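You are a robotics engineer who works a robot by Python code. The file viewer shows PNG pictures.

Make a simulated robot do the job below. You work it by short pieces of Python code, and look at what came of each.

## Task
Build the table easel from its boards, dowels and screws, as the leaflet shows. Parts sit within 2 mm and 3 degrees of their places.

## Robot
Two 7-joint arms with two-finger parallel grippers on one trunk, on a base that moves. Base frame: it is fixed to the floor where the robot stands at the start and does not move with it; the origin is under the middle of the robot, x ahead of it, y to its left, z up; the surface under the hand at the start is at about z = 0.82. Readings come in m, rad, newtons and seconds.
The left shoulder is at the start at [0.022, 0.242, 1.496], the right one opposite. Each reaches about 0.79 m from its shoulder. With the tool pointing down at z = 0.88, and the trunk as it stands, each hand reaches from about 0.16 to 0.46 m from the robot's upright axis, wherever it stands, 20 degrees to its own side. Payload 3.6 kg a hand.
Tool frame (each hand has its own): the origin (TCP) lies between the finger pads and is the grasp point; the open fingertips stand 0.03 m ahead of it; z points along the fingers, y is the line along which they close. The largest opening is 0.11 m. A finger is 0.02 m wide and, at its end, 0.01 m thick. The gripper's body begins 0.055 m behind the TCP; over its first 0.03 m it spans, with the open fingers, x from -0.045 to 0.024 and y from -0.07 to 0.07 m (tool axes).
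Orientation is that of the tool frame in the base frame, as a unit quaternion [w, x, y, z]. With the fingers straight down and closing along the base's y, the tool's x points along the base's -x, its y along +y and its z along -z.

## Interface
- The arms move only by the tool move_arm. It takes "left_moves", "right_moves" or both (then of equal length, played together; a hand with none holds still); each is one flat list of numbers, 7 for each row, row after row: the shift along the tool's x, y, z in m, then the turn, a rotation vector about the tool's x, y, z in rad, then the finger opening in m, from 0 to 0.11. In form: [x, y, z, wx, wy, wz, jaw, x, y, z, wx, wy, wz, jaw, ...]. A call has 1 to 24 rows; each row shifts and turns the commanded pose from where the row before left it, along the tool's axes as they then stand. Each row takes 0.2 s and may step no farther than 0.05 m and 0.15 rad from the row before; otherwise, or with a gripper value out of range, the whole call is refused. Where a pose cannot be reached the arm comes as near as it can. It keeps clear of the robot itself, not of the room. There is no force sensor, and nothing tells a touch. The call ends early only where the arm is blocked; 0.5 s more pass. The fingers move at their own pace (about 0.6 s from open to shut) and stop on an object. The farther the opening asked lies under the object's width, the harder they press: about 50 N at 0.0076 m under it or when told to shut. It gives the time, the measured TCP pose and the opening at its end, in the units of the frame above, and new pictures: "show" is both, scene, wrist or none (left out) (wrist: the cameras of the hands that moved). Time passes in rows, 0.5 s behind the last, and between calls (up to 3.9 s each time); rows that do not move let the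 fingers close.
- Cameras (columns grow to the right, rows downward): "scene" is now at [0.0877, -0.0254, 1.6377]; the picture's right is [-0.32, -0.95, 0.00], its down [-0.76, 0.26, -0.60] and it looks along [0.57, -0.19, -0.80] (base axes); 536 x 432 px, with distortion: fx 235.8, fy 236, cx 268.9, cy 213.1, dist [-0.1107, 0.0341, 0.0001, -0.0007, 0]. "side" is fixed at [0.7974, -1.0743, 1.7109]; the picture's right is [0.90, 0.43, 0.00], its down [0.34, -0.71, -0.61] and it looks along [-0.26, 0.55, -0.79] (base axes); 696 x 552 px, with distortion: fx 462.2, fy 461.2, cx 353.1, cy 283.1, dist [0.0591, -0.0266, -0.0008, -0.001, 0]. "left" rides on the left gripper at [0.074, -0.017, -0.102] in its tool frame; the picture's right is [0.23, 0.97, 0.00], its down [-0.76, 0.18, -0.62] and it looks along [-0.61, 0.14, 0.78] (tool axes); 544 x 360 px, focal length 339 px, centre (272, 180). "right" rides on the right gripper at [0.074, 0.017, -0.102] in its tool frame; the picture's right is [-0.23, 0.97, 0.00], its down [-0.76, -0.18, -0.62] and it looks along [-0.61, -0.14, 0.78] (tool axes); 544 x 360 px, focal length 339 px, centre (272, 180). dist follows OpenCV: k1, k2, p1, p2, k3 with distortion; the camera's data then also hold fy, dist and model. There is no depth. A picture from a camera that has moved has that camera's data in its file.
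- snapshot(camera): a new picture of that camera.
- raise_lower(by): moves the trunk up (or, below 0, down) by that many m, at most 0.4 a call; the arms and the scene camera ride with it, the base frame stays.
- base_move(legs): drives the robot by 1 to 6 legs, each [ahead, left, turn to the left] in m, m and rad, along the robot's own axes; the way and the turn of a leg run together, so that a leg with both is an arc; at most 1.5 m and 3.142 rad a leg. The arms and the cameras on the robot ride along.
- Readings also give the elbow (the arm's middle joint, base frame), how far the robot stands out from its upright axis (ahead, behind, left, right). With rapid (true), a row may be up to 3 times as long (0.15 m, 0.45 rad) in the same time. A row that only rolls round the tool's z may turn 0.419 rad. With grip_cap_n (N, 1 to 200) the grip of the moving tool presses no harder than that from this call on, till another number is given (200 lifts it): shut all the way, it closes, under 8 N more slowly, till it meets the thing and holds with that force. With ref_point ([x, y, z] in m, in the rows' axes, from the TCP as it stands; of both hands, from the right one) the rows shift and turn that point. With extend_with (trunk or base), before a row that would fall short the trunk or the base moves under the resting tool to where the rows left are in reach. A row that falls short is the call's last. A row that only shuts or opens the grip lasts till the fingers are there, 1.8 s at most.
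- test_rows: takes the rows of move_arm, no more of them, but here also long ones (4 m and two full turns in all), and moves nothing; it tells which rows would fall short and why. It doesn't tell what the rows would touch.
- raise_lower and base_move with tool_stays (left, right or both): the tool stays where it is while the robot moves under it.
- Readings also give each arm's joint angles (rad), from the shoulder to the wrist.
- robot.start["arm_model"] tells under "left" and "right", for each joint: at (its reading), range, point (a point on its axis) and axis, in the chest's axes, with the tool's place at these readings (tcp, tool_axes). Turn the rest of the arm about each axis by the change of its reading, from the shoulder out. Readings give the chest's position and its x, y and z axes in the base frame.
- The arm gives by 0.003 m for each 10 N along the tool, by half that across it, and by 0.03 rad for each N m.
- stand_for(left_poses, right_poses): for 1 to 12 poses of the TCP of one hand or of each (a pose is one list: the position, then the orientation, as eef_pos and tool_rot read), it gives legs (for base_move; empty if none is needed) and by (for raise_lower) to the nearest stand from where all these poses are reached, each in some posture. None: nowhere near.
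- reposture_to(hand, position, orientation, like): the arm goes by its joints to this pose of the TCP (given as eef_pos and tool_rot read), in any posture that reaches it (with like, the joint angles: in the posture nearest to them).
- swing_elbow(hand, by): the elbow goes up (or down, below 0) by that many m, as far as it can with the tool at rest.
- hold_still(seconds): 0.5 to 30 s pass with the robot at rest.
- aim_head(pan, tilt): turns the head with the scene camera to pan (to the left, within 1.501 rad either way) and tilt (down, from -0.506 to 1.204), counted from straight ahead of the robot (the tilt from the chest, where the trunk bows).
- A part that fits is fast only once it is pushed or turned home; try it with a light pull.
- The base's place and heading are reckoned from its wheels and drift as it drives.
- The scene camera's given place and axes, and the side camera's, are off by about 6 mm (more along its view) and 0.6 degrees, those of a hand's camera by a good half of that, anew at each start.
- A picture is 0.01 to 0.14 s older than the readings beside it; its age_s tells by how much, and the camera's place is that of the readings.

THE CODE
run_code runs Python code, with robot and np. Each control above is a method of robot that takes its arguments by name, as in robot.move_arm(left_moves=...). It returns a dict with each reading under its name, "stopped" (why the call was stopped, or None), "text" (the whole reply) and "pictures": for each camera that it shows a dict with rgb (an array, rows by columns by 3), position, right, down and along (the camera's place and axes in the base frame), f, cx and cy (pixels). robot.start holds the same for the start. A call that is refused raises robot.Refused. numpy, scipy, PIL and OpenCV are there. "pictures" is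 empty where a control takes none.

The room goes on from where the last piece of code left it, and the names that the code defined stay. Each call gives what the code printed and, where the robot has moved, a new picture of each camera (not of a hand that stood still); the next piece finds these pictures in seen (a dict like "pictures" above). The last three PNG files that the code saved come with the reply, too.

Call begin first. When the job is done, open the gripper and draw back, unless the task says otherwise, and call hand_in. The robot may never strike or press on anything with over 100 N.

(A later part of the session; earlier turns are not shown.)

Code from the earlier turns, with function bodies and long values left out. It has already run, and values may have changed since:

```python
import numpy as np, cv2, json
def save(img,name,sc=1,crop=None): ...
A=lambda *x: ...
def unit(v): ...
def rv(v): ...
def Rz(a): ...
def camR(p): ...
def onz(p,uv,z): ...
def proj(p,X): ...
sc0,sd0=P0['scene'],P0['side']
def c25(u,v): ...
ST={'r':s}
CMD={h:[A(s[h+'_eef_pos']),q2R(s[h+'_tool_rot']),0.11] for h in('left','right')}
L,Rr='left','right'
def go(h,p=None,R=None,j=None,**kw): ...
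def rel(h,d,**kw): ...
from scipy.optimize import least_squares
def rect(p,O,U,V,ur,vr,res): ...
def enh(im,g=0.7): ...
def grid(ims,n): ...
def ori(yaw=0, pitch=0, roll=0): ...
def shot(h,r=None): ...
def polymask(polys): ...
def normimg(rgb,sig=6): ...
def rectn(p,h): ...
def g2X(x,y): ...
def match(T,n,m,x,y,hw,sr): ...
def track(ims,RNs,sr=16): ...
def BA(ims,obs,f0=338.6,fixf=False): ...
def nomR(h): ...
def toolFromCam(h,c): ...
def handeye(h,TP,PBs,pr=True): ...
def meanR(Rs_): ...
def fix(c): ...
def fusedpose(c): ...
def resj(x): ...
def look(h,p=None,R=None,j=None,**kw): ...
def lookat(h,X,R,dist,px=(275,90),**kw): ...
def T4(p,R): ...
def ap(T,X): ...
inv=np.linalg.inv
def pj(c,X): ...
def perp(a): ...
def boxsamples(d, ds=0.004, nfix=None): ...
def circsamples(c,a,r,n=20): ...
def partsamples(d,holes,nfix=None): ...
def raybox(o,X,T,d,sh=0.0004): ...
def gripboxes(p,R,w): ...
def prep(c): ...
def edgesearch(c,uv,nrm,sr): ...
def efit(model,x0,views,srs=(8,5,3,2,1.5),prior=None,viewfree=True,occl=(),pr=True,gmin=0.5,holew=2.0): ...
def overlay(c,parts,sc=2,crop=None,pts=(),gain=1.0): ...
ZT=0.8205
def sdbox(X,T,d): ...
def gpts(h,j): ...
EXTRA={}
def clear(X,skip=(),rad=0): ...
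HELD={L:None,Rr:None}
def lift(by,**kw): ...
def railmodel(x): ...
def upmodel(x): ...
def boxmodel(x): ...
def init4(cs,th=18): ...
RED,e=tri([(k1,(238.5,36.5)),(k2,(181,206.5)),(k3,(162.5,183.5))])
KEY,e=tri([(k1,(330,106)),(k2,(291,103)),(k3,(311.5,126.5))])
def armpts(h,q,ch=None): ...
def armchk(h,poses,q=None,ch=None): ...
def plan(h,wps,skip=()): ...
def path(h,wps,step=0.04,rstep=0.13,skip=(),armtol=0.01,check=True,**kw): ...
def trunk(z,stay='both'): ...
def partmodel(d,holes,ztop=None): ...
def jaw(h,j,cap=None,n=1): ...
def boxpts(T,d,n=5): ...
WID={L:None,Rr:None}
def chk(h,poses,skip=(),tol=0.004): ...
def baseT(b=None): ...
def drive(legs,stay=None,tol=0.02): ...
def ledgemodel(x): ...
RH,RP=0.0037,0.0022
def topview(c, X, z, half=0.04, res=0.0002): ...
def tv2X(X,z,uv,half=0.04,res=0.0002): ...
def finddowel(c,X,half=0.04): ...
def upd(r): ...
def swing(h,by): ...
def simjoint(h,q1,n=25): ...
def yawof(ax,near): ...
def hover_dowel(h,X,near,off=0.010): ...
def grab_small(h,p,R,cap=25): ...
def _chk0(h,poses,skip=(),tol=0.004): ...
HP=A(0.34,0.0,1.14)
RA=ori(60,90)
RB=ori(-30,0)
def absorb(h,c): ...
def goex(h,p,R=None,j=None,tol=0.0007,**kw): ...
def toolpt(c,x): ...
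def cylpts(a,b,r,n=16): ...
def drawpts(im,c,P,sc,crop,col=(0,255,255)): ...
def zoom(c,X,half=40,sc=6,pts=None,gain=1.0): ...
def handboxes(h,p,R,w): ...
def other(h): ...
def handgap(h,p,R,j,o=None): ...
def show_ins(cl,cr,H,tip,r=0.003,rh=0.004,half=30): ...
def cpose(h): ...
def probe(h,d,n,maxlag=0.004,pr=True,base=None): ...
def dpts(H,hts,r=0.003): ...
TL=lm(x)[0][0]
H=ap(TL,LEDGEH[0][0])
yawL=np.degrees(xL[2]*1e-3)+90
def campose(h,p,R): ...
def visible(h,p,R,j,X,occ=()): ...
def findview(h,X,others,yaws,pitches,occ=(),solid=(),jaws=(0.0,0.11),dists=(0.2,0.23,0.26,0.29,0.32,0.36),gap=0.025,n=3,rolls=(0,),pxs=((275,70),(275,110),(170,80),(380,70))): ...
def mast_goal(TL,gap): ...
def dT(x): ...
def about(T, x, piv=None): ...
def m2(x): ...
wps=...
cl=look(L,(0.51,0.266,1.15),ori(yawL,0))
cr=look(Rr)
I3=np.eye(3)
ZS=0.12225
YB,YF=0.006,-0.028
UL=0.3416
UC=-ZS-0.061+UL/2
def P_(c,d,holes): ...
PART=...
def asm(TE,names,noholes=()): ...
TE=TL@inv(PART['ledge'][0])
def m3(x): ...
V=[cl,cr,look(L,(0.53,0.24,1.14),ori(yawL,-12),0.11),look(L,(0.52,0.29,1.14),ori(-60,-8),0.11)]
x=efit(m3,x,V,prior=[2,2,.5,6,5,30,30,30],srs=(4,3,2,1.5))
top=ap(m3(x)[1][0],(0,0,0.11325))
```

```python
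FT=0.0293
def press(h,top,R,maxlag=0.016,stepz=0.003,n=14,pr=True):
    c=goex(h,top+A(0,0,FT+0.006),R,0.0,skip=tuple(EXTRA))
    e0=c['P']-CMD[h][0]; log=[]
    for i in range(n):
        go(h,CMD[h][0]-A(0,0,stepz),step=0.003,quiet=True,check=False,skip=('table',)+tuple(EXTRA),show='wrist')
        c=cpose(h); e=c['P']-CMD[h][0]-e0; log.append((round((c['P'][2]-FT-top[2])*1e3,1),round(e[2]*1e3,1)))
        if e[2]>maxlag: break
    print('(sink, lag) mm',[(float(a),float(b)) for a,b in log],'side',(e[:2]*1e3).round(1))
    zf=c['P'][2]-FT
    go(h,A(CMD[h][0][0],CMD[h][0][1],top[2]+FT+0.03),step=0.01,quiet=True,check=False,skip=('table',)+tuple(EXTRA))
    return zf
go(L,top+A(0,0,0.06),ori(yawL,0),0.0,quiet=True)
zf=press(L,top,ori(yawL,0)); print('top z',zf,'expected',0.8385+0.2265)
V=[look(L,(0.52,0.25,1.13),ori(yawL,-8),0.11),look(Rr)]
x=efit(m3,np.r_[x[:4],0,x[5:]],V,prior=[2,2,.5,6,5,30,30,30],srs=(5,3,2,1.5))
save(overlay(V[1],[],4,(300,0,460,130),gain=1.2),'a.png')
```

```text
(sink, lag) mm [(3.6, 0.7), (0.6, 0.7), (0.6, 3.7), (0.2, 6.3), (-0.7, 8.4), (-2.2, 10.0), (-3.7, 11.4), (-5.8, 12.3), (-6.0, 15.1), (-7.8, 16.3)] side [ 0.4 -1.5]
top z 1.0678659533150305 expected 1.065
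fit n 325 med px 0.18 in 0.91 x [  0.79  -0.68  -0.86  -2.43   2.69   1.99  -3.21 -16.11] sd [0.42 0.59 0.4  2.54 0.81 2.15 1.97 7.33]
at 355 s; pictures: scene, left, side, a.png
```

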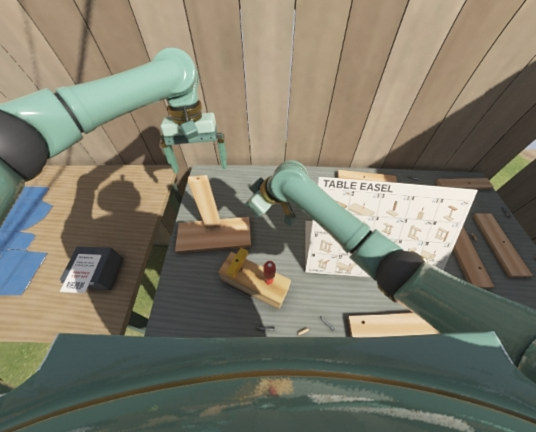

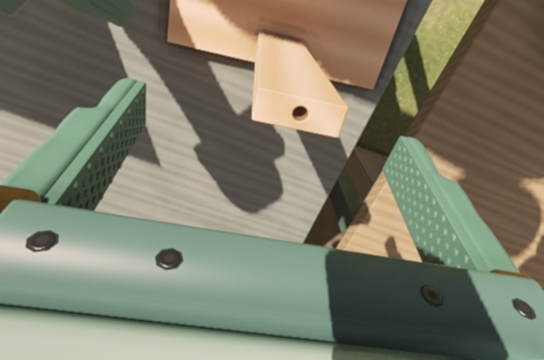

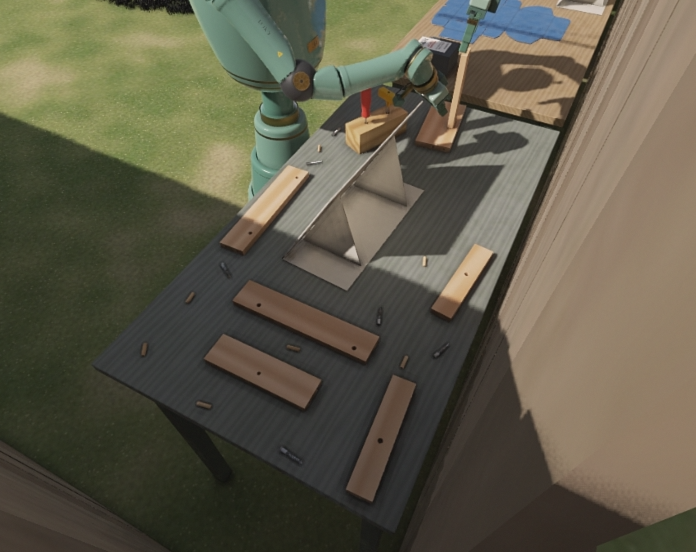

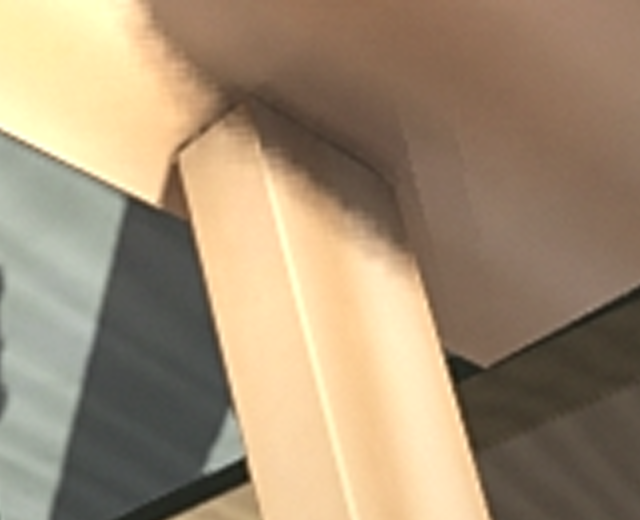

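```python
top=ap(m3(x)[1][0],(0,0,0.11325))
go(L,top+A(0,0,0.06),ori(yawL,0),0.0,quiet=True)
zf=press(L,top,ori(yawL,0),maxlag=0.0195,stepz=0.0025,n=16); print('top z',zf,'expected',0.8385+0.2265)
V=[look(L,(0.52,0.25,1.13),ori(yawL,-8),0.11),look(Rr)]
x=efit(m3,np.r_[x[:4],0,x[5:]],V,prior=[2,2,.5,6,5,30,30,30],srs=(5,3,2,1.5))
save(overlay(V[1],[],4,(300,0,460,130),gain=1.2),'a.png')
```

```text
(sink, lag) mm [(3.4, 0.4), (1.3, 0.8), (1.2, 3.3), (0.9, 5.4), (0.3, 7.3), (0.2, 9.8), (0.2, 12.3), (0.5, 15.1), (-0.6, 16.4), (-1.2, 18.4), (-1.4, 20.6)] side [ 0.5 -1.7]
top z 1.0661186477455147 expected 1.065
fit n 329 med px 0.19 in 0.87 x [  0.42  -0.91  -0.91  -0.31  -0.2    1.23  -4.23 -14.11] sd [0.42 0.6  0.41 2.46 1.55 2.71 2.6  8.21]
at 367 s; pictures: scene, left, side, a.png
```

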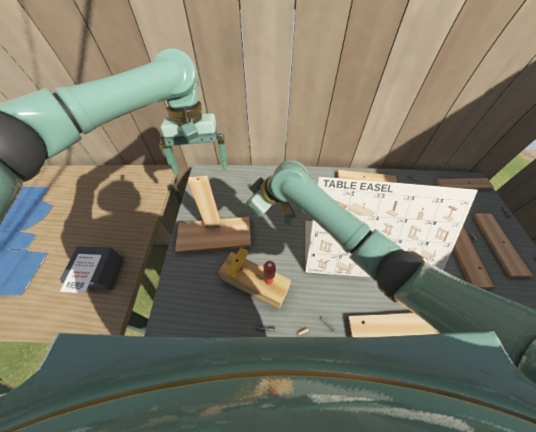

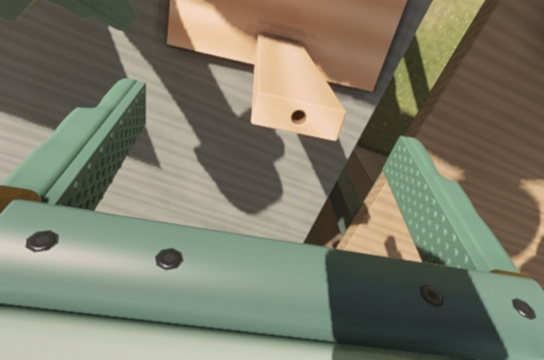

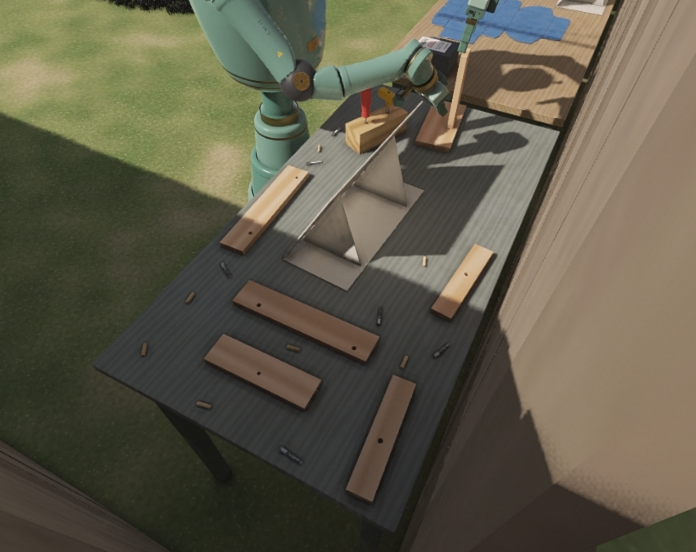

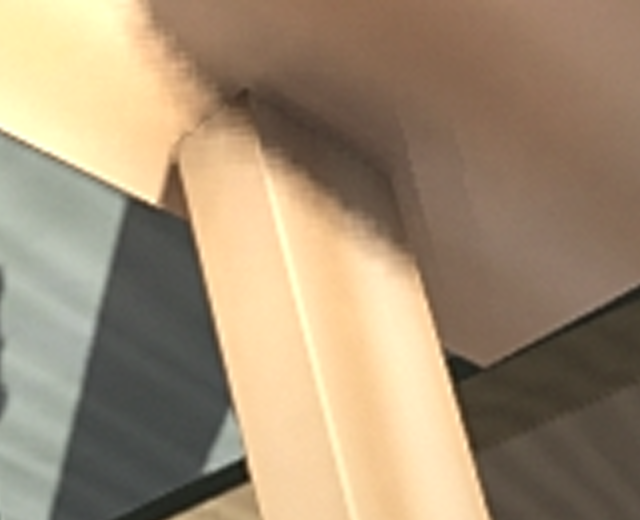

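```python
TE=about(TE,np.r_[x[0:2],0,0,0,x[3]]); TE[2,3]=ZT+0.018+0.11325
def setasm(TE,names):
    for k in list(EXTRA):
        if k in PART or k.startswith('foot'): del EXTRA[k]
    for n in names: EXTRA[n]=(TE@PART[n][0],PART[n][1])
setasm(TE,['ledge','mast'])
go(L,(0.44,0.28,1.17),ori(0,0),0.03,quiet=True)
# side camera correction from points measured by the hand cameras
SIDEP=[((0.4428,-0.7487-0.006,0.8385),c25(447,783)),((0.349,-0.6037-0.006,0.8385),c25(447,612)),((0.594,-0.6106-0.006,0.8385),c25(685,720)),((0.2763,-0.2175,0.8245),c25(581,342)),((0.7281,0.0046,0.8385),c25(1033,330)),((0.4717,-0.6606-0.006,0.8245),c25(534,720)),(RED,(366.5,84)),(KEY,(389,95))]
def sidecam(x):
    d=dict(sd0); d['position']=sd0['position']+x[:3]*1e-3; M=camR(sd0)@rv(x[3:]*1e-3); d['right'],d['down'],d['along']=M.T; return d
o=least_squares(lambda x:np.r_[np.concatenate([proj(sidecam(x),A(X))[0]-u for X,u in SIDEP]),x[:3]/8,x[3:]/10],np.zeros(6)); SIDE=sidecam(o.x); print(o.x,o.fun.round(1))
SM={}
for nm,u in dict(d2=(599,221),d3=(274,594),d4=(160,723),d5=(309,861),d6=(534,720),d7=(811,753),d8=(862,503)).items(): SM[nm]=onz(SIDE,c25(*u),0.8245)
for nm,u in dict(s1=(641,179),s2=(586,257),s3=(366,526),s4=(749,640),s5=(903,726),s6=(528,988)).items(): SM[nm]=onz(SIDE,c25(*u),0.8245)
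print(SM)
path(Rr,[((0.44,0.02,1.12),ori(55,35),0.06),((0.30,-0.14,1.10),ori(20,10)),((0.24,-0.14,0.98),ori(-20,0))],quiet=True)
p,R=hover_dowel(Rr,SM['d2'],-30)
```

```text
[ 5.9005  0.9831 -3.3097  5.295   5.2351 -6.3423] [ 0.1 -0.3  0.1  0.3  0.1  0.1  1.3  0.3 -0.4  1.  -0.1  0.  -0.4  0.2 -0.6 -1.7  0.7  0.1 -0.4  0.5  0.5 -0.6]
{'d2': array([ 0.1852, -0.0114,  0.8245]), 'd3': array([ 0.1852, -0.6544,  0.8245]), 'd4': array([ 0.1852, -0.8075,  0.8245]), 'd5': array([ 0.3762, -0.855 ,  0.8245]), 'd6': array([ 0.4719, -0.6664,  0.8245]), 'd7': array([ 0.7013, -0.591 ,  0.8245]), 'd8': array([ 0.6424, -0.3048,  0.8245]), 's1': array([0.192 , 0.091 , 0.8245]), 's2': array([ 0.2046, -0.0812,  0.8245]), 's3': array([ 0.2132, -0.5483,  0.8245]), 's4': array([ 0.6068, -0.5074,  0.8245]), 's5': array([ 0.7635, -0.5312,  0.8245]), 's6': array([ 0.5837, -0.866 ,  0.8245])}
dowel [ 0.1869 -0.0166  0.8245] dir deg 114.3 len,wid mm [30.4  9. ]
dowel [ 0.1867 -0.0163  0.8245] dir deg 112.0 len,wid mm [30.8  8.7]
at 376 s; pictures: scene, right, left, side, a.png
```

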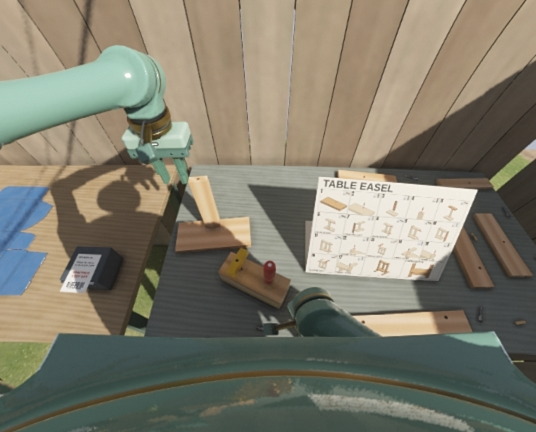

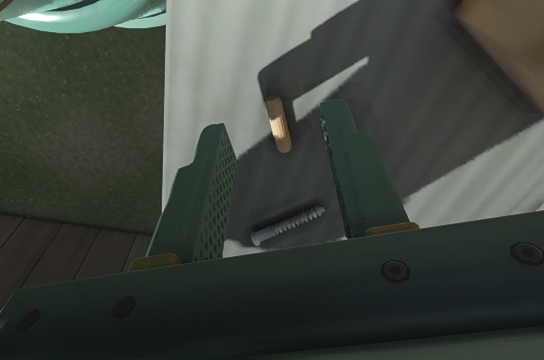

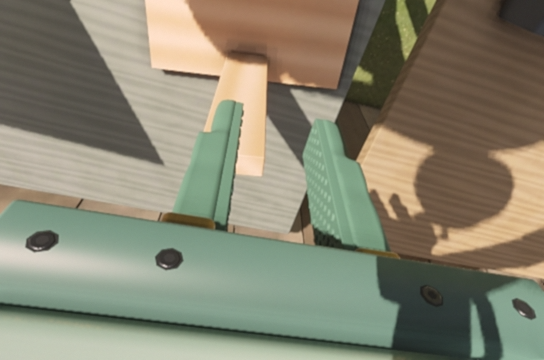

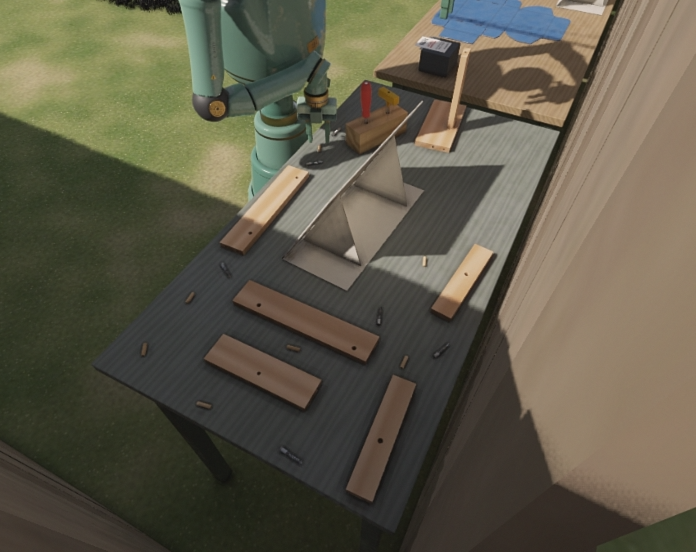

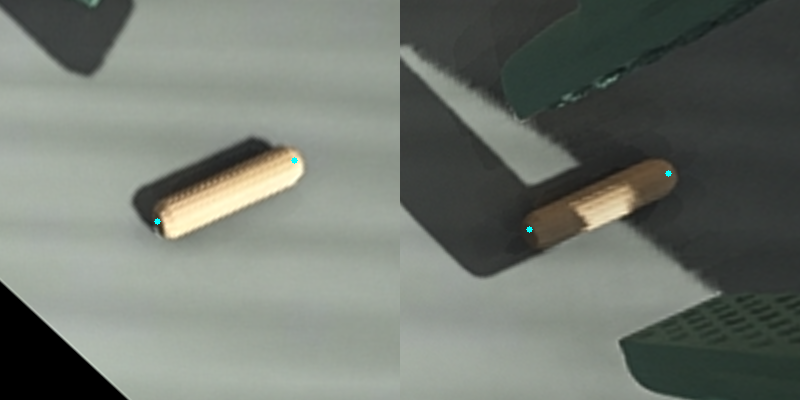

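```python
def cylfit(views,cl,x0,prof,prior=(1.2,0.3,1.5,15),gmin=0.5):
    """tip (x,y,z mm) and tilt (mrad) of a round part along the left tool's z; prof: [(back from tip, radius)]"""
    T=T4(cl['P'],cl['R']); x0=A(x0); x=x0.copy(); y=np.zeros(3*len(views)); prof=np.array(prof)
    def geo(x,c):
        a=T[:3,:3]@rv([0,x[3]*1e-3,0])[:,2]; t=ap(T,x[:3]*1e-3); v=t-c['position']; s_=unit(np.cross(a,v)); f=np.cross(s_,a); f*=-np.sign(f@v)
        P=[];Tn=[]
        for b in np.linspace(prof[1,0]+0.0007,prof[-1,0],14):
            for sg in(-1,1): P.append(t-a*b+sg*s_*np.interp(b,*prof.T)); Tn.append(a)
        cs=unit(v)@a
        if cs>0.2 and abs(prof[1,1]-prof[0,1])>cs/np.sqrt(1-cs*cs)**-1*0 and (prof[1,1]-prof[0,1])*cs>prof[1,0]*np.sqrt(1-cs*cs): b,r_=prof[1]
        else: b,r_=prof[0]
        for th in np.linspace(-1,1,11):
            d=np.cos(th)*f*np.sign(cs)+np.sin(th)*s_; P.append(t-a*b+d*r_); Tn.append(np.cross(a,d))
        return np.array(P),np.array(Tn)
    for sr in(4,3,2,1.5):
        O=[]
        for k,c in enumerate(views):
            P,Tn=geo(x,c); P=P+y[3*k:3*k+3]*1e-3; ok=np.ones(len(P),bool)
            for Tb,d in gripboxes(cl['P'],cl['R'],0.0075)+(gripboxes(c['P'],c['R'],c['w']) if c is not cl else []): ok&=~raybox(c['position'],P,Tb,d)
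            idx=np.where(ok)[0]; uv=pj(c,P[idx]); tg=pj(c,P[idx]+Tn[idx]*1e-4)-uv; tg/=np.linalg.norm(tg,axis=1)[:,None]; nrm=np.c_[-tg[:,1],tg[:,0]]
            off,g=edgesearch(c,uv,nrm,sr); O.append((idx,uv+off[:,None]*nrm,nrm,np.clip(g/1.5,0,1)*(g>gmin)))
        def res(z):
            e=np.concatenate([((pj(c,geo(z[:4],c)[0][idx]+z[4+3*k:7+3*k]*1e-3)-q)*nrm).sum(1)*w for k,(c,(idx,q,nrm,w)) in enumerate(zip(views,O))])
            sc=max(0.5,sr/4); e=np.sign(e)*sc*np.sqrt(np.log1p((e/sc)**2))
            return np.r_[e,(z[:4]-x0)/prior,z[4:]/np.repeat([0.05 if c is cl else 0.7 for c in views],3)]
        o=least_squares(res,np.r_[x,y]); x,y=o.x[:4],o.x[4:]
    ims=[zoom(c,ap(T,x[:3]*1e-3-A(0,0,0.006)),30,6,pts=(geo(x,c)[0]+y[3*k:3*k+3]*1e-3)[O[k][0]],gain=1.3) for k,c in enumerate(views)]
    print('tip',x.round(2),'view shift',y[3:].round(1)); return x,np.hstack(ims)
DPROF=[(0,0.003),(0.001,0.004),(0.014,0.004)]
def to_station(xoff=-0.010):
    pA=HP-RA@A(xoff,0,0.0265); p0=CMD[Rr][0]
    path(Rr,[((p0[0]+0.02 if p0[0]<0.22 else p0[0],min(p0[1],-0.10),1.0),None),((0.27,-0.16,1.05),ori(20,20)),((0.30,-0.13,1.12),ori(60,70)),(pA,RA)],quiet=True)
    return look(Rr)
def handover(cr,xtop=-0.025,grip=0.012,ztool=0.0265,length=0.030,prof=DPROF):
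    top=toolpt(cr,(xtop,0,ztool))
    path(L,[((0.38,0.18,1.22),ori(-15,0),0.03),(top+A(0,0,0.042),RB,0.03)],quiet=True)
    cl=goex(L,top+A(0,0,0.042),RB); im0=zoom(cl,top,30,6,pts=cylpts(top,top-A(0,0,0.012),0.003),gain=1.3)
    go(L,CMD[L][0]-A(0,0,0.012+grip),step=0.008,quiet=True)
    w=jaw(L,0.0,cap=200); w=jaw(L,0.0); WID[L]=w; print('left width',w)
    if w<0.003: raise RuntimeError('left hand is empty')
    jaw(Rr,0.04); WID[Rr]=None
    go(Rr,CMD[Rr][0]-RA[:,2]*0.05,j=0.11,step=0.02,quiet=True)
    cr=look(Rr); cl=look(L)
    x,im=cylfit([cl,cr],cl,[0,0,(0.030-grip+length)*1e3,0],prof)
    save(np.hstack([im0,im]),'a.png'); return x
grab_small(Rr,p,R)
cr=to_station()
xt=handover(cr)
```

```text
right t 378.2 p [ 0.1822 -0.007   0.8504] err mm [-0.1474 -1.0257 -1.0665] rot deg [-0.13 -0.19  0.17] w 0.0278 q [-0.11  0.27 -0.86  1.93  0.72 -1.99  2.74]
width 0.0061 0.0061
Traceback (most recent call last):
  File "code70", line 48, in <module>
    cr=to_station()
  File "code70", line 33, in to_station
    path(Rr,[((p0[0]+0.02 if p0[0]<0.22 else p0[0],min(p0[1],-0.10),1.0),None),((0.27,-0.16,1.05),ori(20,20)),((0.30,-0.13,1.12),ori(60,70)),(pA,RA)],quiet=True)
    ~~~~^^^^^^^^^^^^^^^^^^^^^^^^^^^^^^^^^^^^^^^^^^^^^^^^^^^^^^^^^^^^^^^^^^^^^^^^^^^^^^^^^^^^^^^^^^^^^^^^^^^^^^^^^^^^^^^^^^^^^^^^^^^^^^^^^^^^^^^^^^^^^^^^^^^^^^^^^
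  File "code31", line 29, in path
    if 'every row' not in tx: raise RuntimeError(tx)
                              ^^^^^^^^^^^^^^^^^^^^^^
RuntimeError: right hand would fall short: row 1, 2, 3, 4, 5, 6 (row 1: the arm would meet the robot's body; short by 0.028 m and 0.0 rad; another posture of the arm reaches the last pose; with extend_with the robot looks for a place from which the rows are in reach)
at 381 s; pictures: scene, right, side
```

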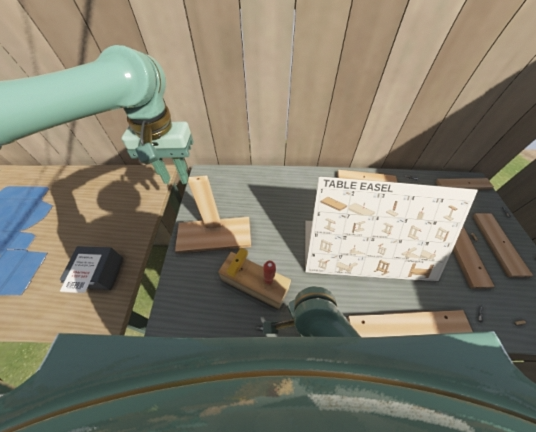

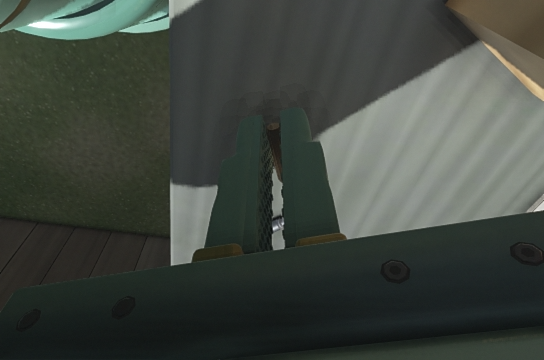

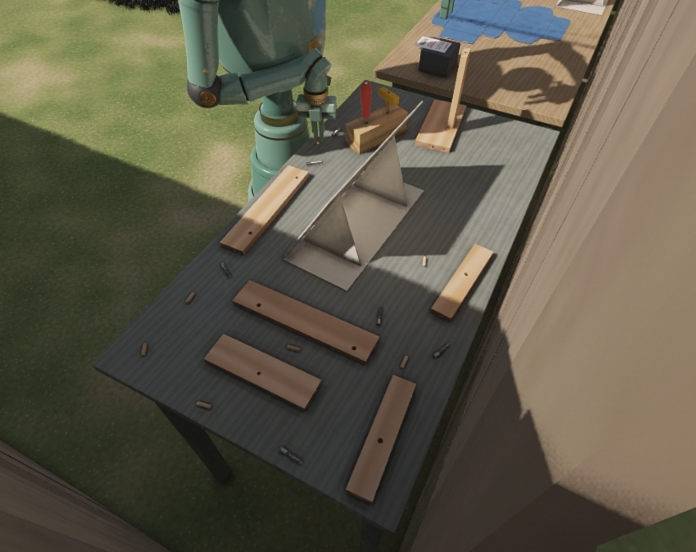

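```python
def to_station(xoff=-0.010,pre=()):
    pA=HP-RA@A(xoff,0,0.0265)
    path(Rr,list(pre)+[((0.28,-0.20,1.02),ori(30,20)),((0.30,-0.13,1.12),ori(60,70)),(pA,RA)],quiet=True)
    return look(Rr)
cr=to_station(pre=[((0.23,-0.14,0.90),ori(-30,0))])
xt=handover(cr)
```

```text
left width 0.006
tip [ 1.78  0.31 47.97  2.64] view shift [ 0.9 -0.8  0.5]
at 397 s; pictures: scene, right, left, side, a.png
```

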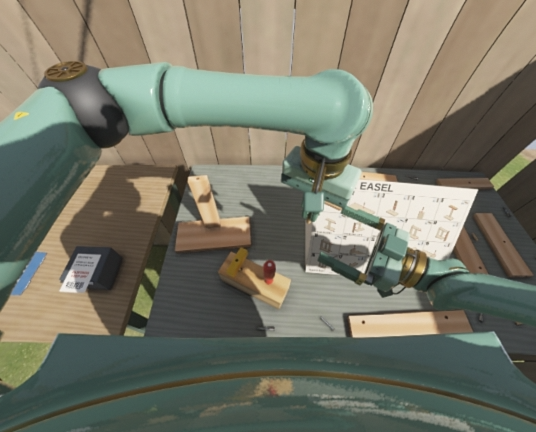

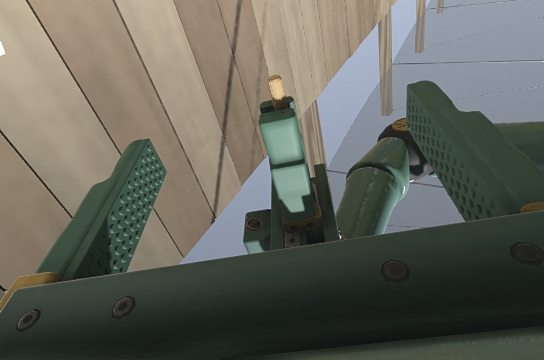

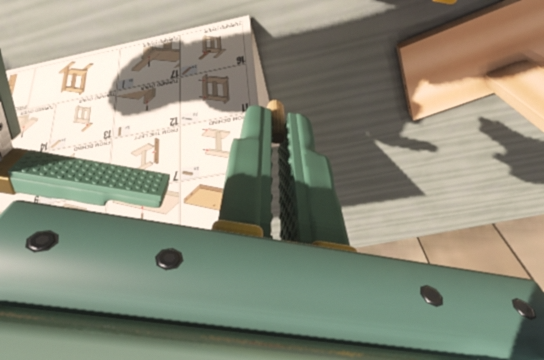

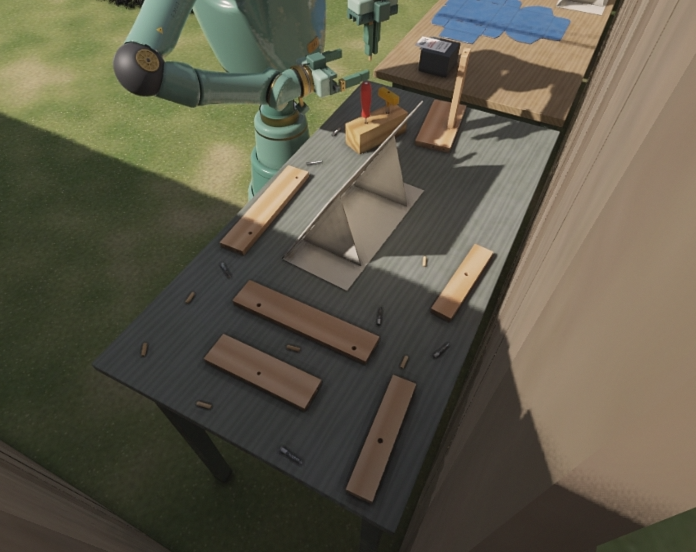

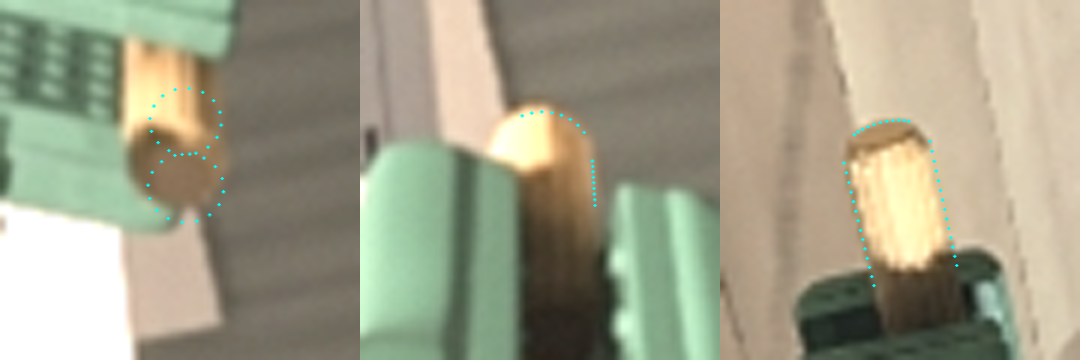

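```python
import inspect
src=open('/dev/null').read()
def cylfit(views,cl,x0,prof,prior=(2,0.25,1.5,15),gmin=0.5):
    T=T4(cl['P'],cl['R']); x0=A(x0); x=x0.copy(); y=np.zeros(3*len(views)); prof=np.array(prof)
    def geo(x,c):
        a=T[:3,:3]@rv([0,x[3]*1e-3,0])[:,2]; t=ap(T,x[:3]*1e-3); v=t-c['position']; s_=unit(np.cross(a,v)); f=np.cross(s_,a); f*=-np.sign(f@v)
        P=[];Tn=[]
        for b in np.linspace(prof[1,0]+0.0007,prof[-1,0],14):
            for sg in(-1,1): P.append(t-a*b+sg*s_*np.interp(b,*prof.T)); Tn.append(a)
        cs=unit(v)@a; b,r_=prof[np.argmax(prof[:,1]*abs(cs)-prof[:,0]*np.sqrt(1-cs*cs))]
        for th in np.linspace(-1,1,11):
            d=np.cos(th)*f*np.sign(cs)+np.sin(th)*s_; P.append(t-a*b+d*r_); Tn.append(np.cross(a,d))
        return np.array(P),np.array(Tn)
    for sr in(4,3,2,1.5):
        O=[]
        for k,c in enumerate(views):
            P,Tn=geo(x,c); P=P+y[3*k:3*k+3]*1e-3; ok=np.ones(len(P),bool)
            for Tb,d in gripboxes(cl['P'],cl['R'],getattr(cylfit,'w',0.0075))+(gripboxes(c['P'],c['R'],c['w']) if c is not cl else []): ok&=~raybox(c['position'],P,Tb,d)
            idx=np.where(ok)[0]; uv=pj(c,P[idx]); tg=pj(c,P[idx]+Tn[idx]*1e-4)-uv; tg/=np.linalg.norm(tg,axis=1)[:,None]; nrm=np.c_[-tg[:,1],tg[:,0]]
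            off,g=edgesearch(c,uv,nrm,sr); O.append((idx,uv+off[:,None]*nrm,nrm,np.clip(g/1.5,0,1)*(g>gmin)))
        def res(z):
            e=np.concatenate([((pj(c,geo(z[:4],c)[0][idx]+z[4+3*k:7+3*k]*1e-3)-q)*nrm).sum(1)*w for k,(c,(idx,q,nrm,w)) in enumerate(zip(views,O))])
            sc=max(0.5,sr/4); e=np.sign(e)*sc*np.sqrt(np.log1p((e/sc)**2))
            return np.r_[e,(z[:4]-x0)/prior,z[4:]/np.repeat([0.05 if c is cl else 0.7 for c in views],3)]
        o=least_squares(res,np.r_[x,y]); x,y=o.x[:4],o.x[4:]
    ims=[zoom(c,ap(T,x[:3]*1e-3-A(0,0,0.006)),30,6,pts=(geo(x,c)[0]+y[3*k:3*k+3]*1e-3)[O[k][0]],gain=1.3) for k,c in enumerate(views)]
    print('tip',x.round(2),'view shift',y[3:].round(1)); return x,np.hstack(ims)
cr=cpose(Rr); cl=cpose(L)
xt,im=cylfit([cl,cr],cl,[1.5,0,48,0],DPROF); save(im,'b.png')
def fitasm(TE,names,views,prior=(3,3,0.7,3,3,8),srs=(6,4,3,2,1.5),noholes=(),occl=(),pr=True):
    m=lambda x:asm(about(TE,x),names,noholes)
    x=efit(m,np.zeros(6),views,prior=prior,srs=srs,occl=occl,pr=pr); return about(TE,x)
def findhole(c,X,a,r,rng=0.002,occl=()):
    """where the hole's rim is seen, within its own plane"""
    u,v=perp(a); X=A(X); x=np.zeros(2)
    for sr in(4,2.5,1.5):
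        S=circsamples(X+(u*x[0]+v*x[1])*1e-3,A(a),r,32); ok=np.ones(32,bool)
        for T,d in gripboxes(c['P'],c['R'],c['w'])+list(occl): ok&=~raybox(c['position'],S[0],T,d)
        P=S[0][ok]; uv=pj(c,P); tg=pj(c,P+S[1][ok]*1e-4)-uv; tg/=np.linalg.norm(tg,axis=1)[:,None]; nrm=np.c_[-tg[:,1],tg[:,0]]
        off,g=edgesearch(c,uv,nrm,sr); q=uv+off[:,None]*nrm; w=np.clip(g/1.5,0,1); P0=P-(u*x[0]+v*x[1])*1e-3
        o=least_squares(lambda z:np.r_[((pj(c,P0+(u*z[0]+v*z[1])*1e-3)-q)*nrm).sum(1)*w,z/(rng*1e3)],x,loss='cauchy',f_scale=max(0.4,sr/4)); x=o.x
    return X+(u*x[0]+v*x[1])*1e-3
Ht=ap(TE,(0,0,0.11325)); TIP=xt[:3]*1e-3
Rt=ori(0,0)
path(L,[((0.40,0.14,1.19),ori(-15,0))],quiet=True)
V=[look(L,Ht+A(-0.01,-0.035,0.085),Rt),look(L,Ht+A(0.012,0,0.065),Rt)]
TE=fitasm(TE,['ledge','mast'],V); Ht=ap(TE,(0,0,0.11325)); print(Ht)
hs=[findhole(c,Ht,(0,0,1),RH) for c in V]; print([(h-Ht)*1e3 for h in hs])
save(np.hstack([zoom(c,Ht,30,6,pts=circsamples(h,A(0,0,1),RH)[0]) for c,h in zip(V,hs)]),'a.png')
```

```text
tip [ 2.2   0.14 47.49  3.69] view shift [ 0.9 -0.7  0.5]
fit n 294 med px 0.15 in 0.86 x [-0.65  0.18  0.2   0.34 -1.31  1.47] sd [0.38 0.38 0.55 1.55 1.26 2.33]
[0.5166 0.2653 1.0652]
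[array([0.3257, 0.7259, 0.    ]), array([-0.7903, -0.6638,  0.    ])]
at 403 s; pictures: scene, left, side, b.png, a.png
```

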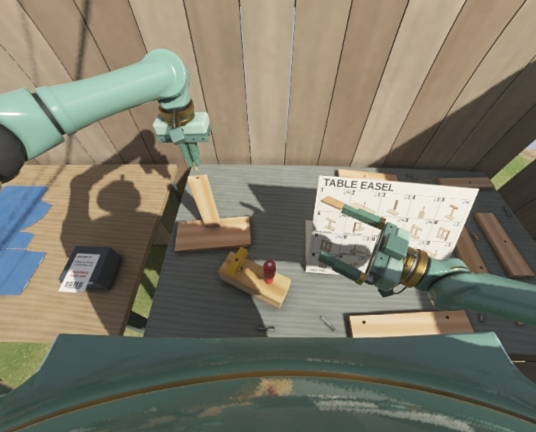

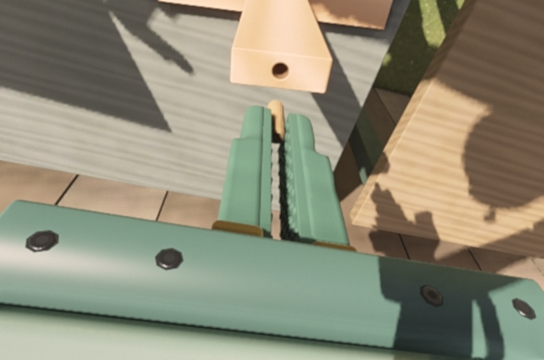

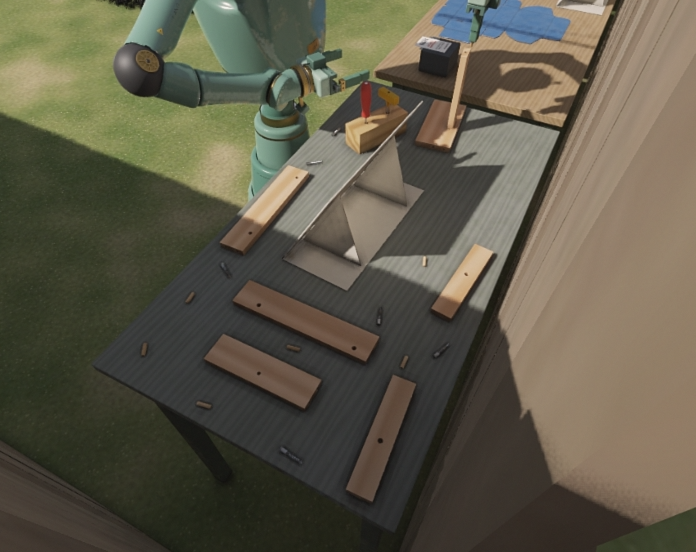

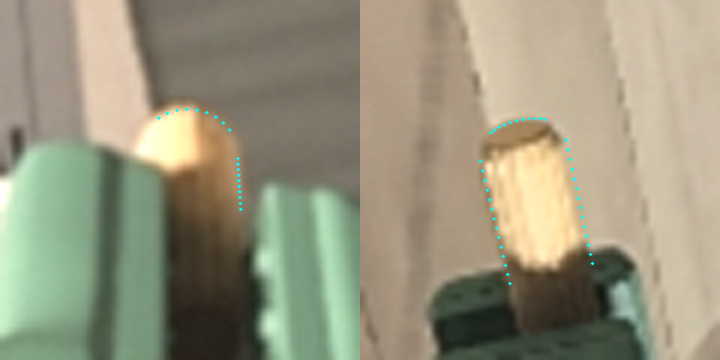

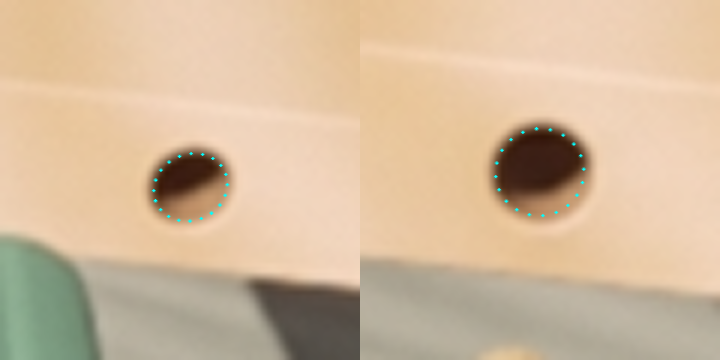

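```python
def servo(h,Hw,TIP,R,r=0.004,hover=0.016,n=4,tol=0.0003,skip=()):
    Hw=A(Hw); c=goex(h,Hw+A(0,0,hover)-R@TIP,R,tol=0.002,step=0.02,skip=skip)
    for i in range(n):
        hp=findhole(c,Hw,(0,0,1),r); e=(hp-toolpt(c,TIP))*A(1,1,0); print('hole-tip mm',(e*1e3).round(2)[:2])
        im=zoom(c,hp,30,6,pts=circsamples(hp,A(0,0,1),r)[0],gain=1.2)
        if np.linalg.norm(e)<tol: break
        if np.linalg.norm(e)>0.006: save(im,'a.png'); raise RuntimeError('hole far from where expected')
        c=look(h,CMD[h][0]+e*0.9,skip=skip)
    servo.im=im; return c,hp
def insert(h,Hw,TIP,c,maxlag=0.006,maxdepth=0.012,stepz=0.002):
    e0=c['P']-CMD[h][0]; sk=('table',)+tuple(EXTRA); log=[]
    go(h,CMD[h][0]-A(0,0,toolpt(c,TIP)[2]-Hw[2]-0.002),step=0.005,quiet=True,check=False,skip=sk,show='wrist')
    c=cpose(h); e0=0.5*e0+0.5*(c['P']-CMD[h][0])
    for i in range(30):
        go(h,CMD[h][0]-A(0,0,stepz),step=0.002,quiet=True,check=False,skip=sk,show='wrist')
        c=cpose(h); e=c['P']-CMD[h][0]-e0; dep=Hw[2]-toolpt(c,TIP)[2]; log.append((round(float(dep*1e3),1),round(float(e[2]*1e3),1)))
        if e[2]>maxlag or dep>maxdepth: break
    print('(depth, lag) mm',log,'side',(e[:2]*1e3).round(1)); return dep,e[2],c
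def letgo(h,lag,j=0.03,up=0.04):
    sk=('table',)+tuple(EXTRA)
    go(h,CMD[h][0]+A(0,0,max(lag,0)),step=0.003,quiet=True,check=False,skip=sk)
    jaw(h,j); WID[h]=None; HELD[h]=None
    go(h,CMD[h][0]+A(0,0,up),step=0.02,quiet=True,check=False,skip=sk)
c,hp=servo(L,Ht,TIP,Rt); save(servo.im,'a.png')
dep,lag,c=insert(L,Ht,TIP,c)
```

```text
hole-tip mm [-0.09 -0.31]
hole-tip mm [-0.09 -0.21]
(depth, lag) mm [(-0.0, -0.1), (2.0, -0.2), (1.6, 2.3), (2.4, 3.5), (4.7, 3.2), (5.0, 4.9), (5.5, 6.4)] side [-0.1  0.4]
at 410 s; pictures: scene, right, left, side, a.png
```

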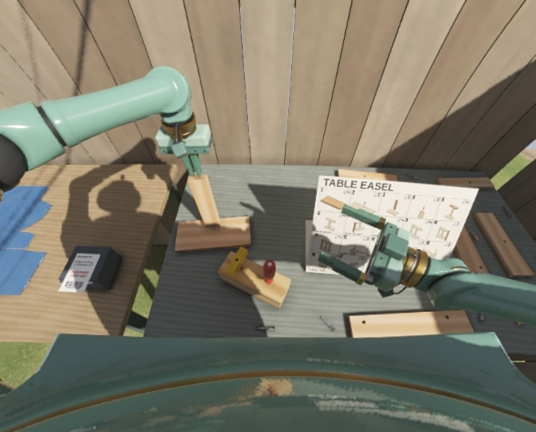

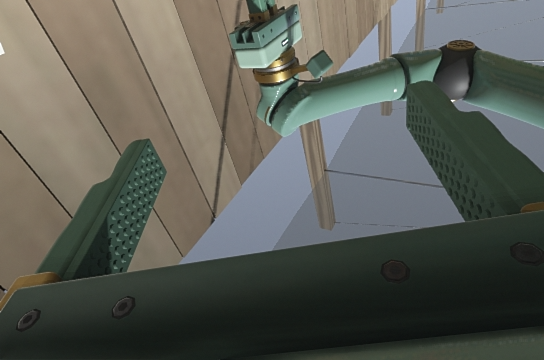

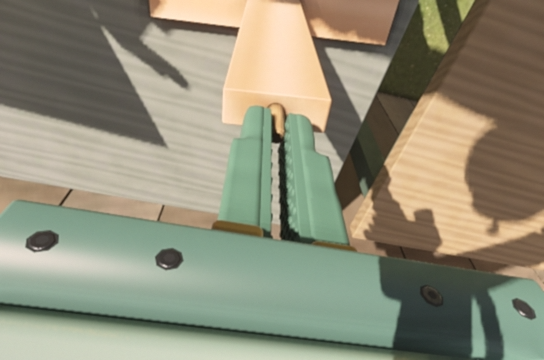

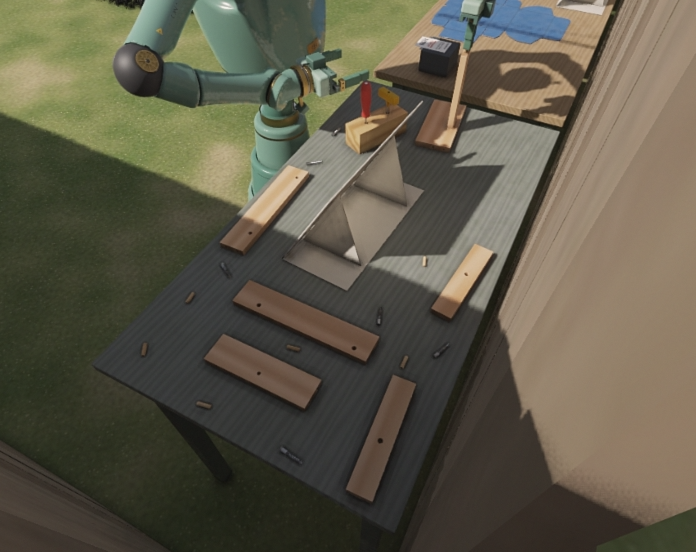

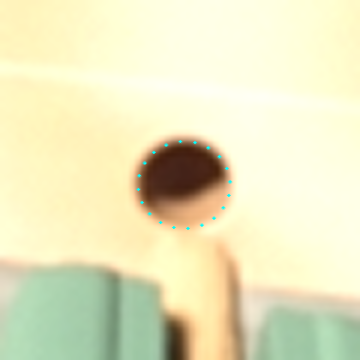

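```python
go(L,CMD[L][0]-A(0,0,0.004),step=0.002,quiet=True,check=False,skip=tuple(EXTRA)); c=cpose(L); dep=Ht[2]-toolpt(c,TIP)[2]; print(dep)
letgo(L,0.008)
c=look(L,j=0.05); im0=zoom(c,Ht+A(0,0,0.01),40,5,pts=dpts(Ht,[0,0.03-dep]))
dx=toolpt(c,TIP)*A(1,1,0)+A(0,0,Ht[2]+0.03-dep)
zf=press(L,dx,Rt,maxlag=0.020,stepz=0.003,n=18); print('stands out mm',(zf-Ht[2])*1e3)
c=look(L,Ht+A(0,0,0.08),j=0.05); save(np.hstack([im0,zoom(c,Ht+A(0,0,0.01),40,5,pts=dpts(Ht,[0,0.012]))]),'a.png')
```

```text
0.00708395671175599
(sink, lag) mm [(3.5, 0.1), (1.4, 1.0), (-0.3, 2.2), (-0.8, 4.8), (-0.8, 7.8), (-2.0, 9.6), (-3.9, 10.7), (-5.5, 12.0), (-7.0, 13.6), (-8.4, 15.1), (-9.2, 17.4), (-10.6, 19.0), (-11.2, 21.4)] side [0.  0.9]
stands out mm 11.702576395363984
at 426 s; pictures: scene, right, left, side, a.png
```

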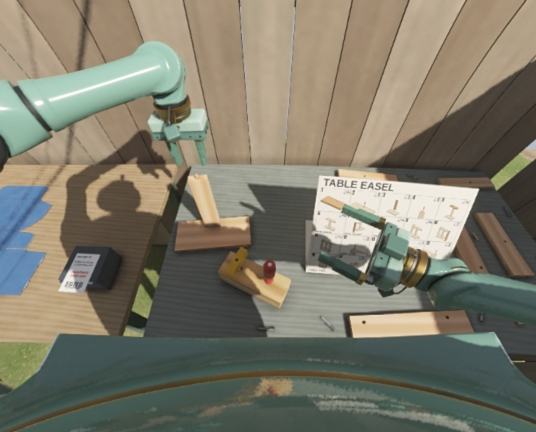

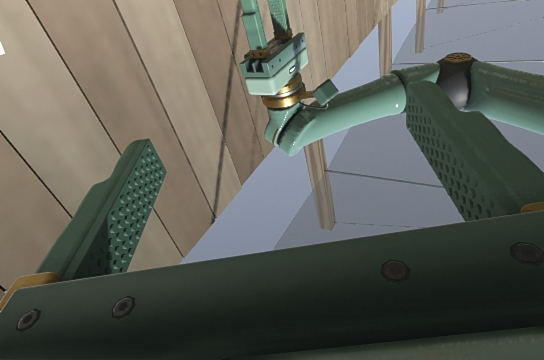

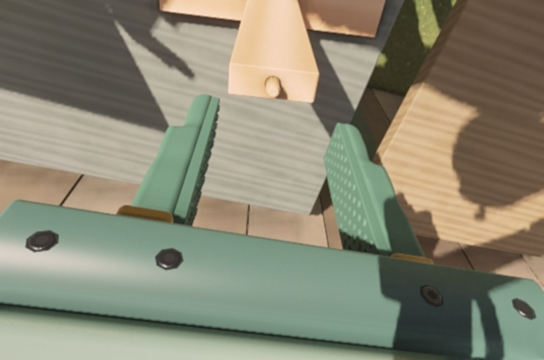

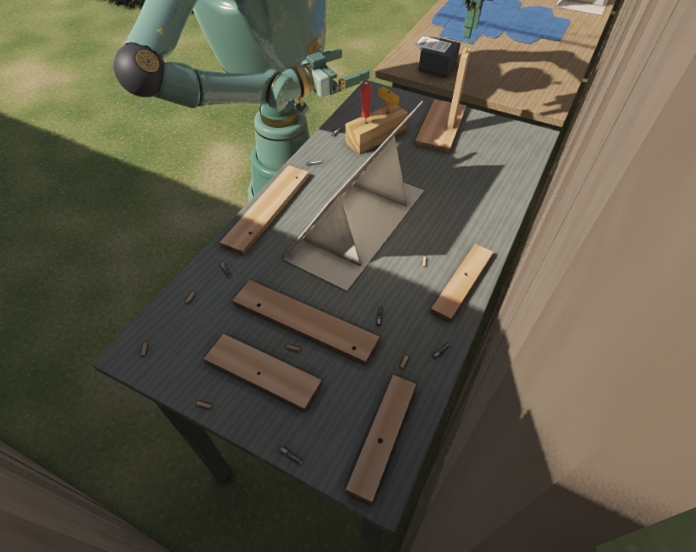

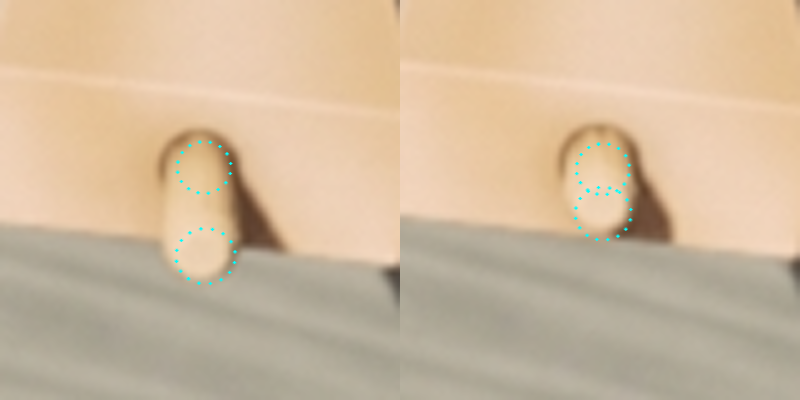

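```python
def bpose(p,R):
    T=baseT(); return ap(T,A(p)),T[:3,:3]@R
def tuckL(z=1.17,pre=()):
    p,R=bpose((0.34,0.22,z),ori(0,10)); path(L,list(pre)+[(p,R)],quiet=True)
def tuckR(z=1.05,pre=()):
    p,R=bpose((0.28,-0.34,z),ori(0,5)); path(Rr,list(pre)+[(p,R)],quiet=True)
def travel(x,y,th=0.0,stay=None):
    b=ST['r']['robot x, y, heading']; legs=[]
    d=Rz(-b[2])@A(x-b[0],y-b[1],0)
    if abs(b[2])>0.05 and abs(th)<abs(b[2]) and np.linalg.norm(d)>0.01:
        d=Rz(-th)@A(x-b[0],y-b[1],0); legs=[[0,0,th-b[2]],[d[0],d[1],0]]
    elif abs(th-b[2])<0.05: legs=[[d[0],d[1],th-b[2]]]
    else: legs=([[d[0],d[1],0]] if np.linalg.norm(d)>0.01 else [])+[[0,0,th-b[2]]]
    return drive(legs,stay=stay)
EXTRA['dowel']=(T4(Ht,I3),A(0.01,0.01,0.026))
tuckL(pre=[(Ht+A(-0.03,0,0.11),None)])
tuckR(pre=[((0.28,-0.20,1.08),ori(40,50))])
travel(-0.012,-0.42)
rm=partmodel((0.244,0.068,0.018),[((0,-0.011,0.009),(0,0,1),RH),((-.122,-0.017,0),(-1,0,0),RH),((-.122,0.017,0),(-1,0,0),RP)])
V=[look(Rr,(0.36,-0.74,1.0),ori(0,-5),0.11),look(Rr,(0.47,-0.75,0.98),ori(0,-5))]
xr_=efit(rm,[444,-741,-19,0],V,prior=[20,20,50,0.3],srs=(14,8,5,3,2,1.5))
save(grid([overlay(c,rm(xr_),1.2,(0,0,544,270)) for c in V],2),'a.png')
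```

```text
Traceback (most recent call last):
  File "code75", line 18, in <module>
    tuckR(pre=[((0.28,-0.20,1.08),ori(40,50))])
    ~~~~~^^^^^^^^^^^^^^^^^^^^^^^^^^^^^^^^^^^^^^
  File "code75", line 7, in tuckR
    p,R=bpose((0.28,-0.34,z),ori(0,5)); path(Rr,list(pre)+[(p,R)],quiet=True)
                                        ~~~~^^^^^^^^^^^^^^^^^^^^^^^^^^^^^^^^^
  File "code31", line 29, in path
    if 'every row' not in tx: raise RuntimeError(tx)
                              ^^^^^^^^^^^^^^^^^^^^^^
RuntimeError: right hand would fall short: row 2, 3 (row 2: joint 4, 5 at its end (1 is at the shoulder); short by 0.025 m and 0.401 rad; another posture of the arm reaches the last pose; with extend_with the robot looks for a place from which the rows are in reach)
at 427 s; pictures: scene, right, left, side
```

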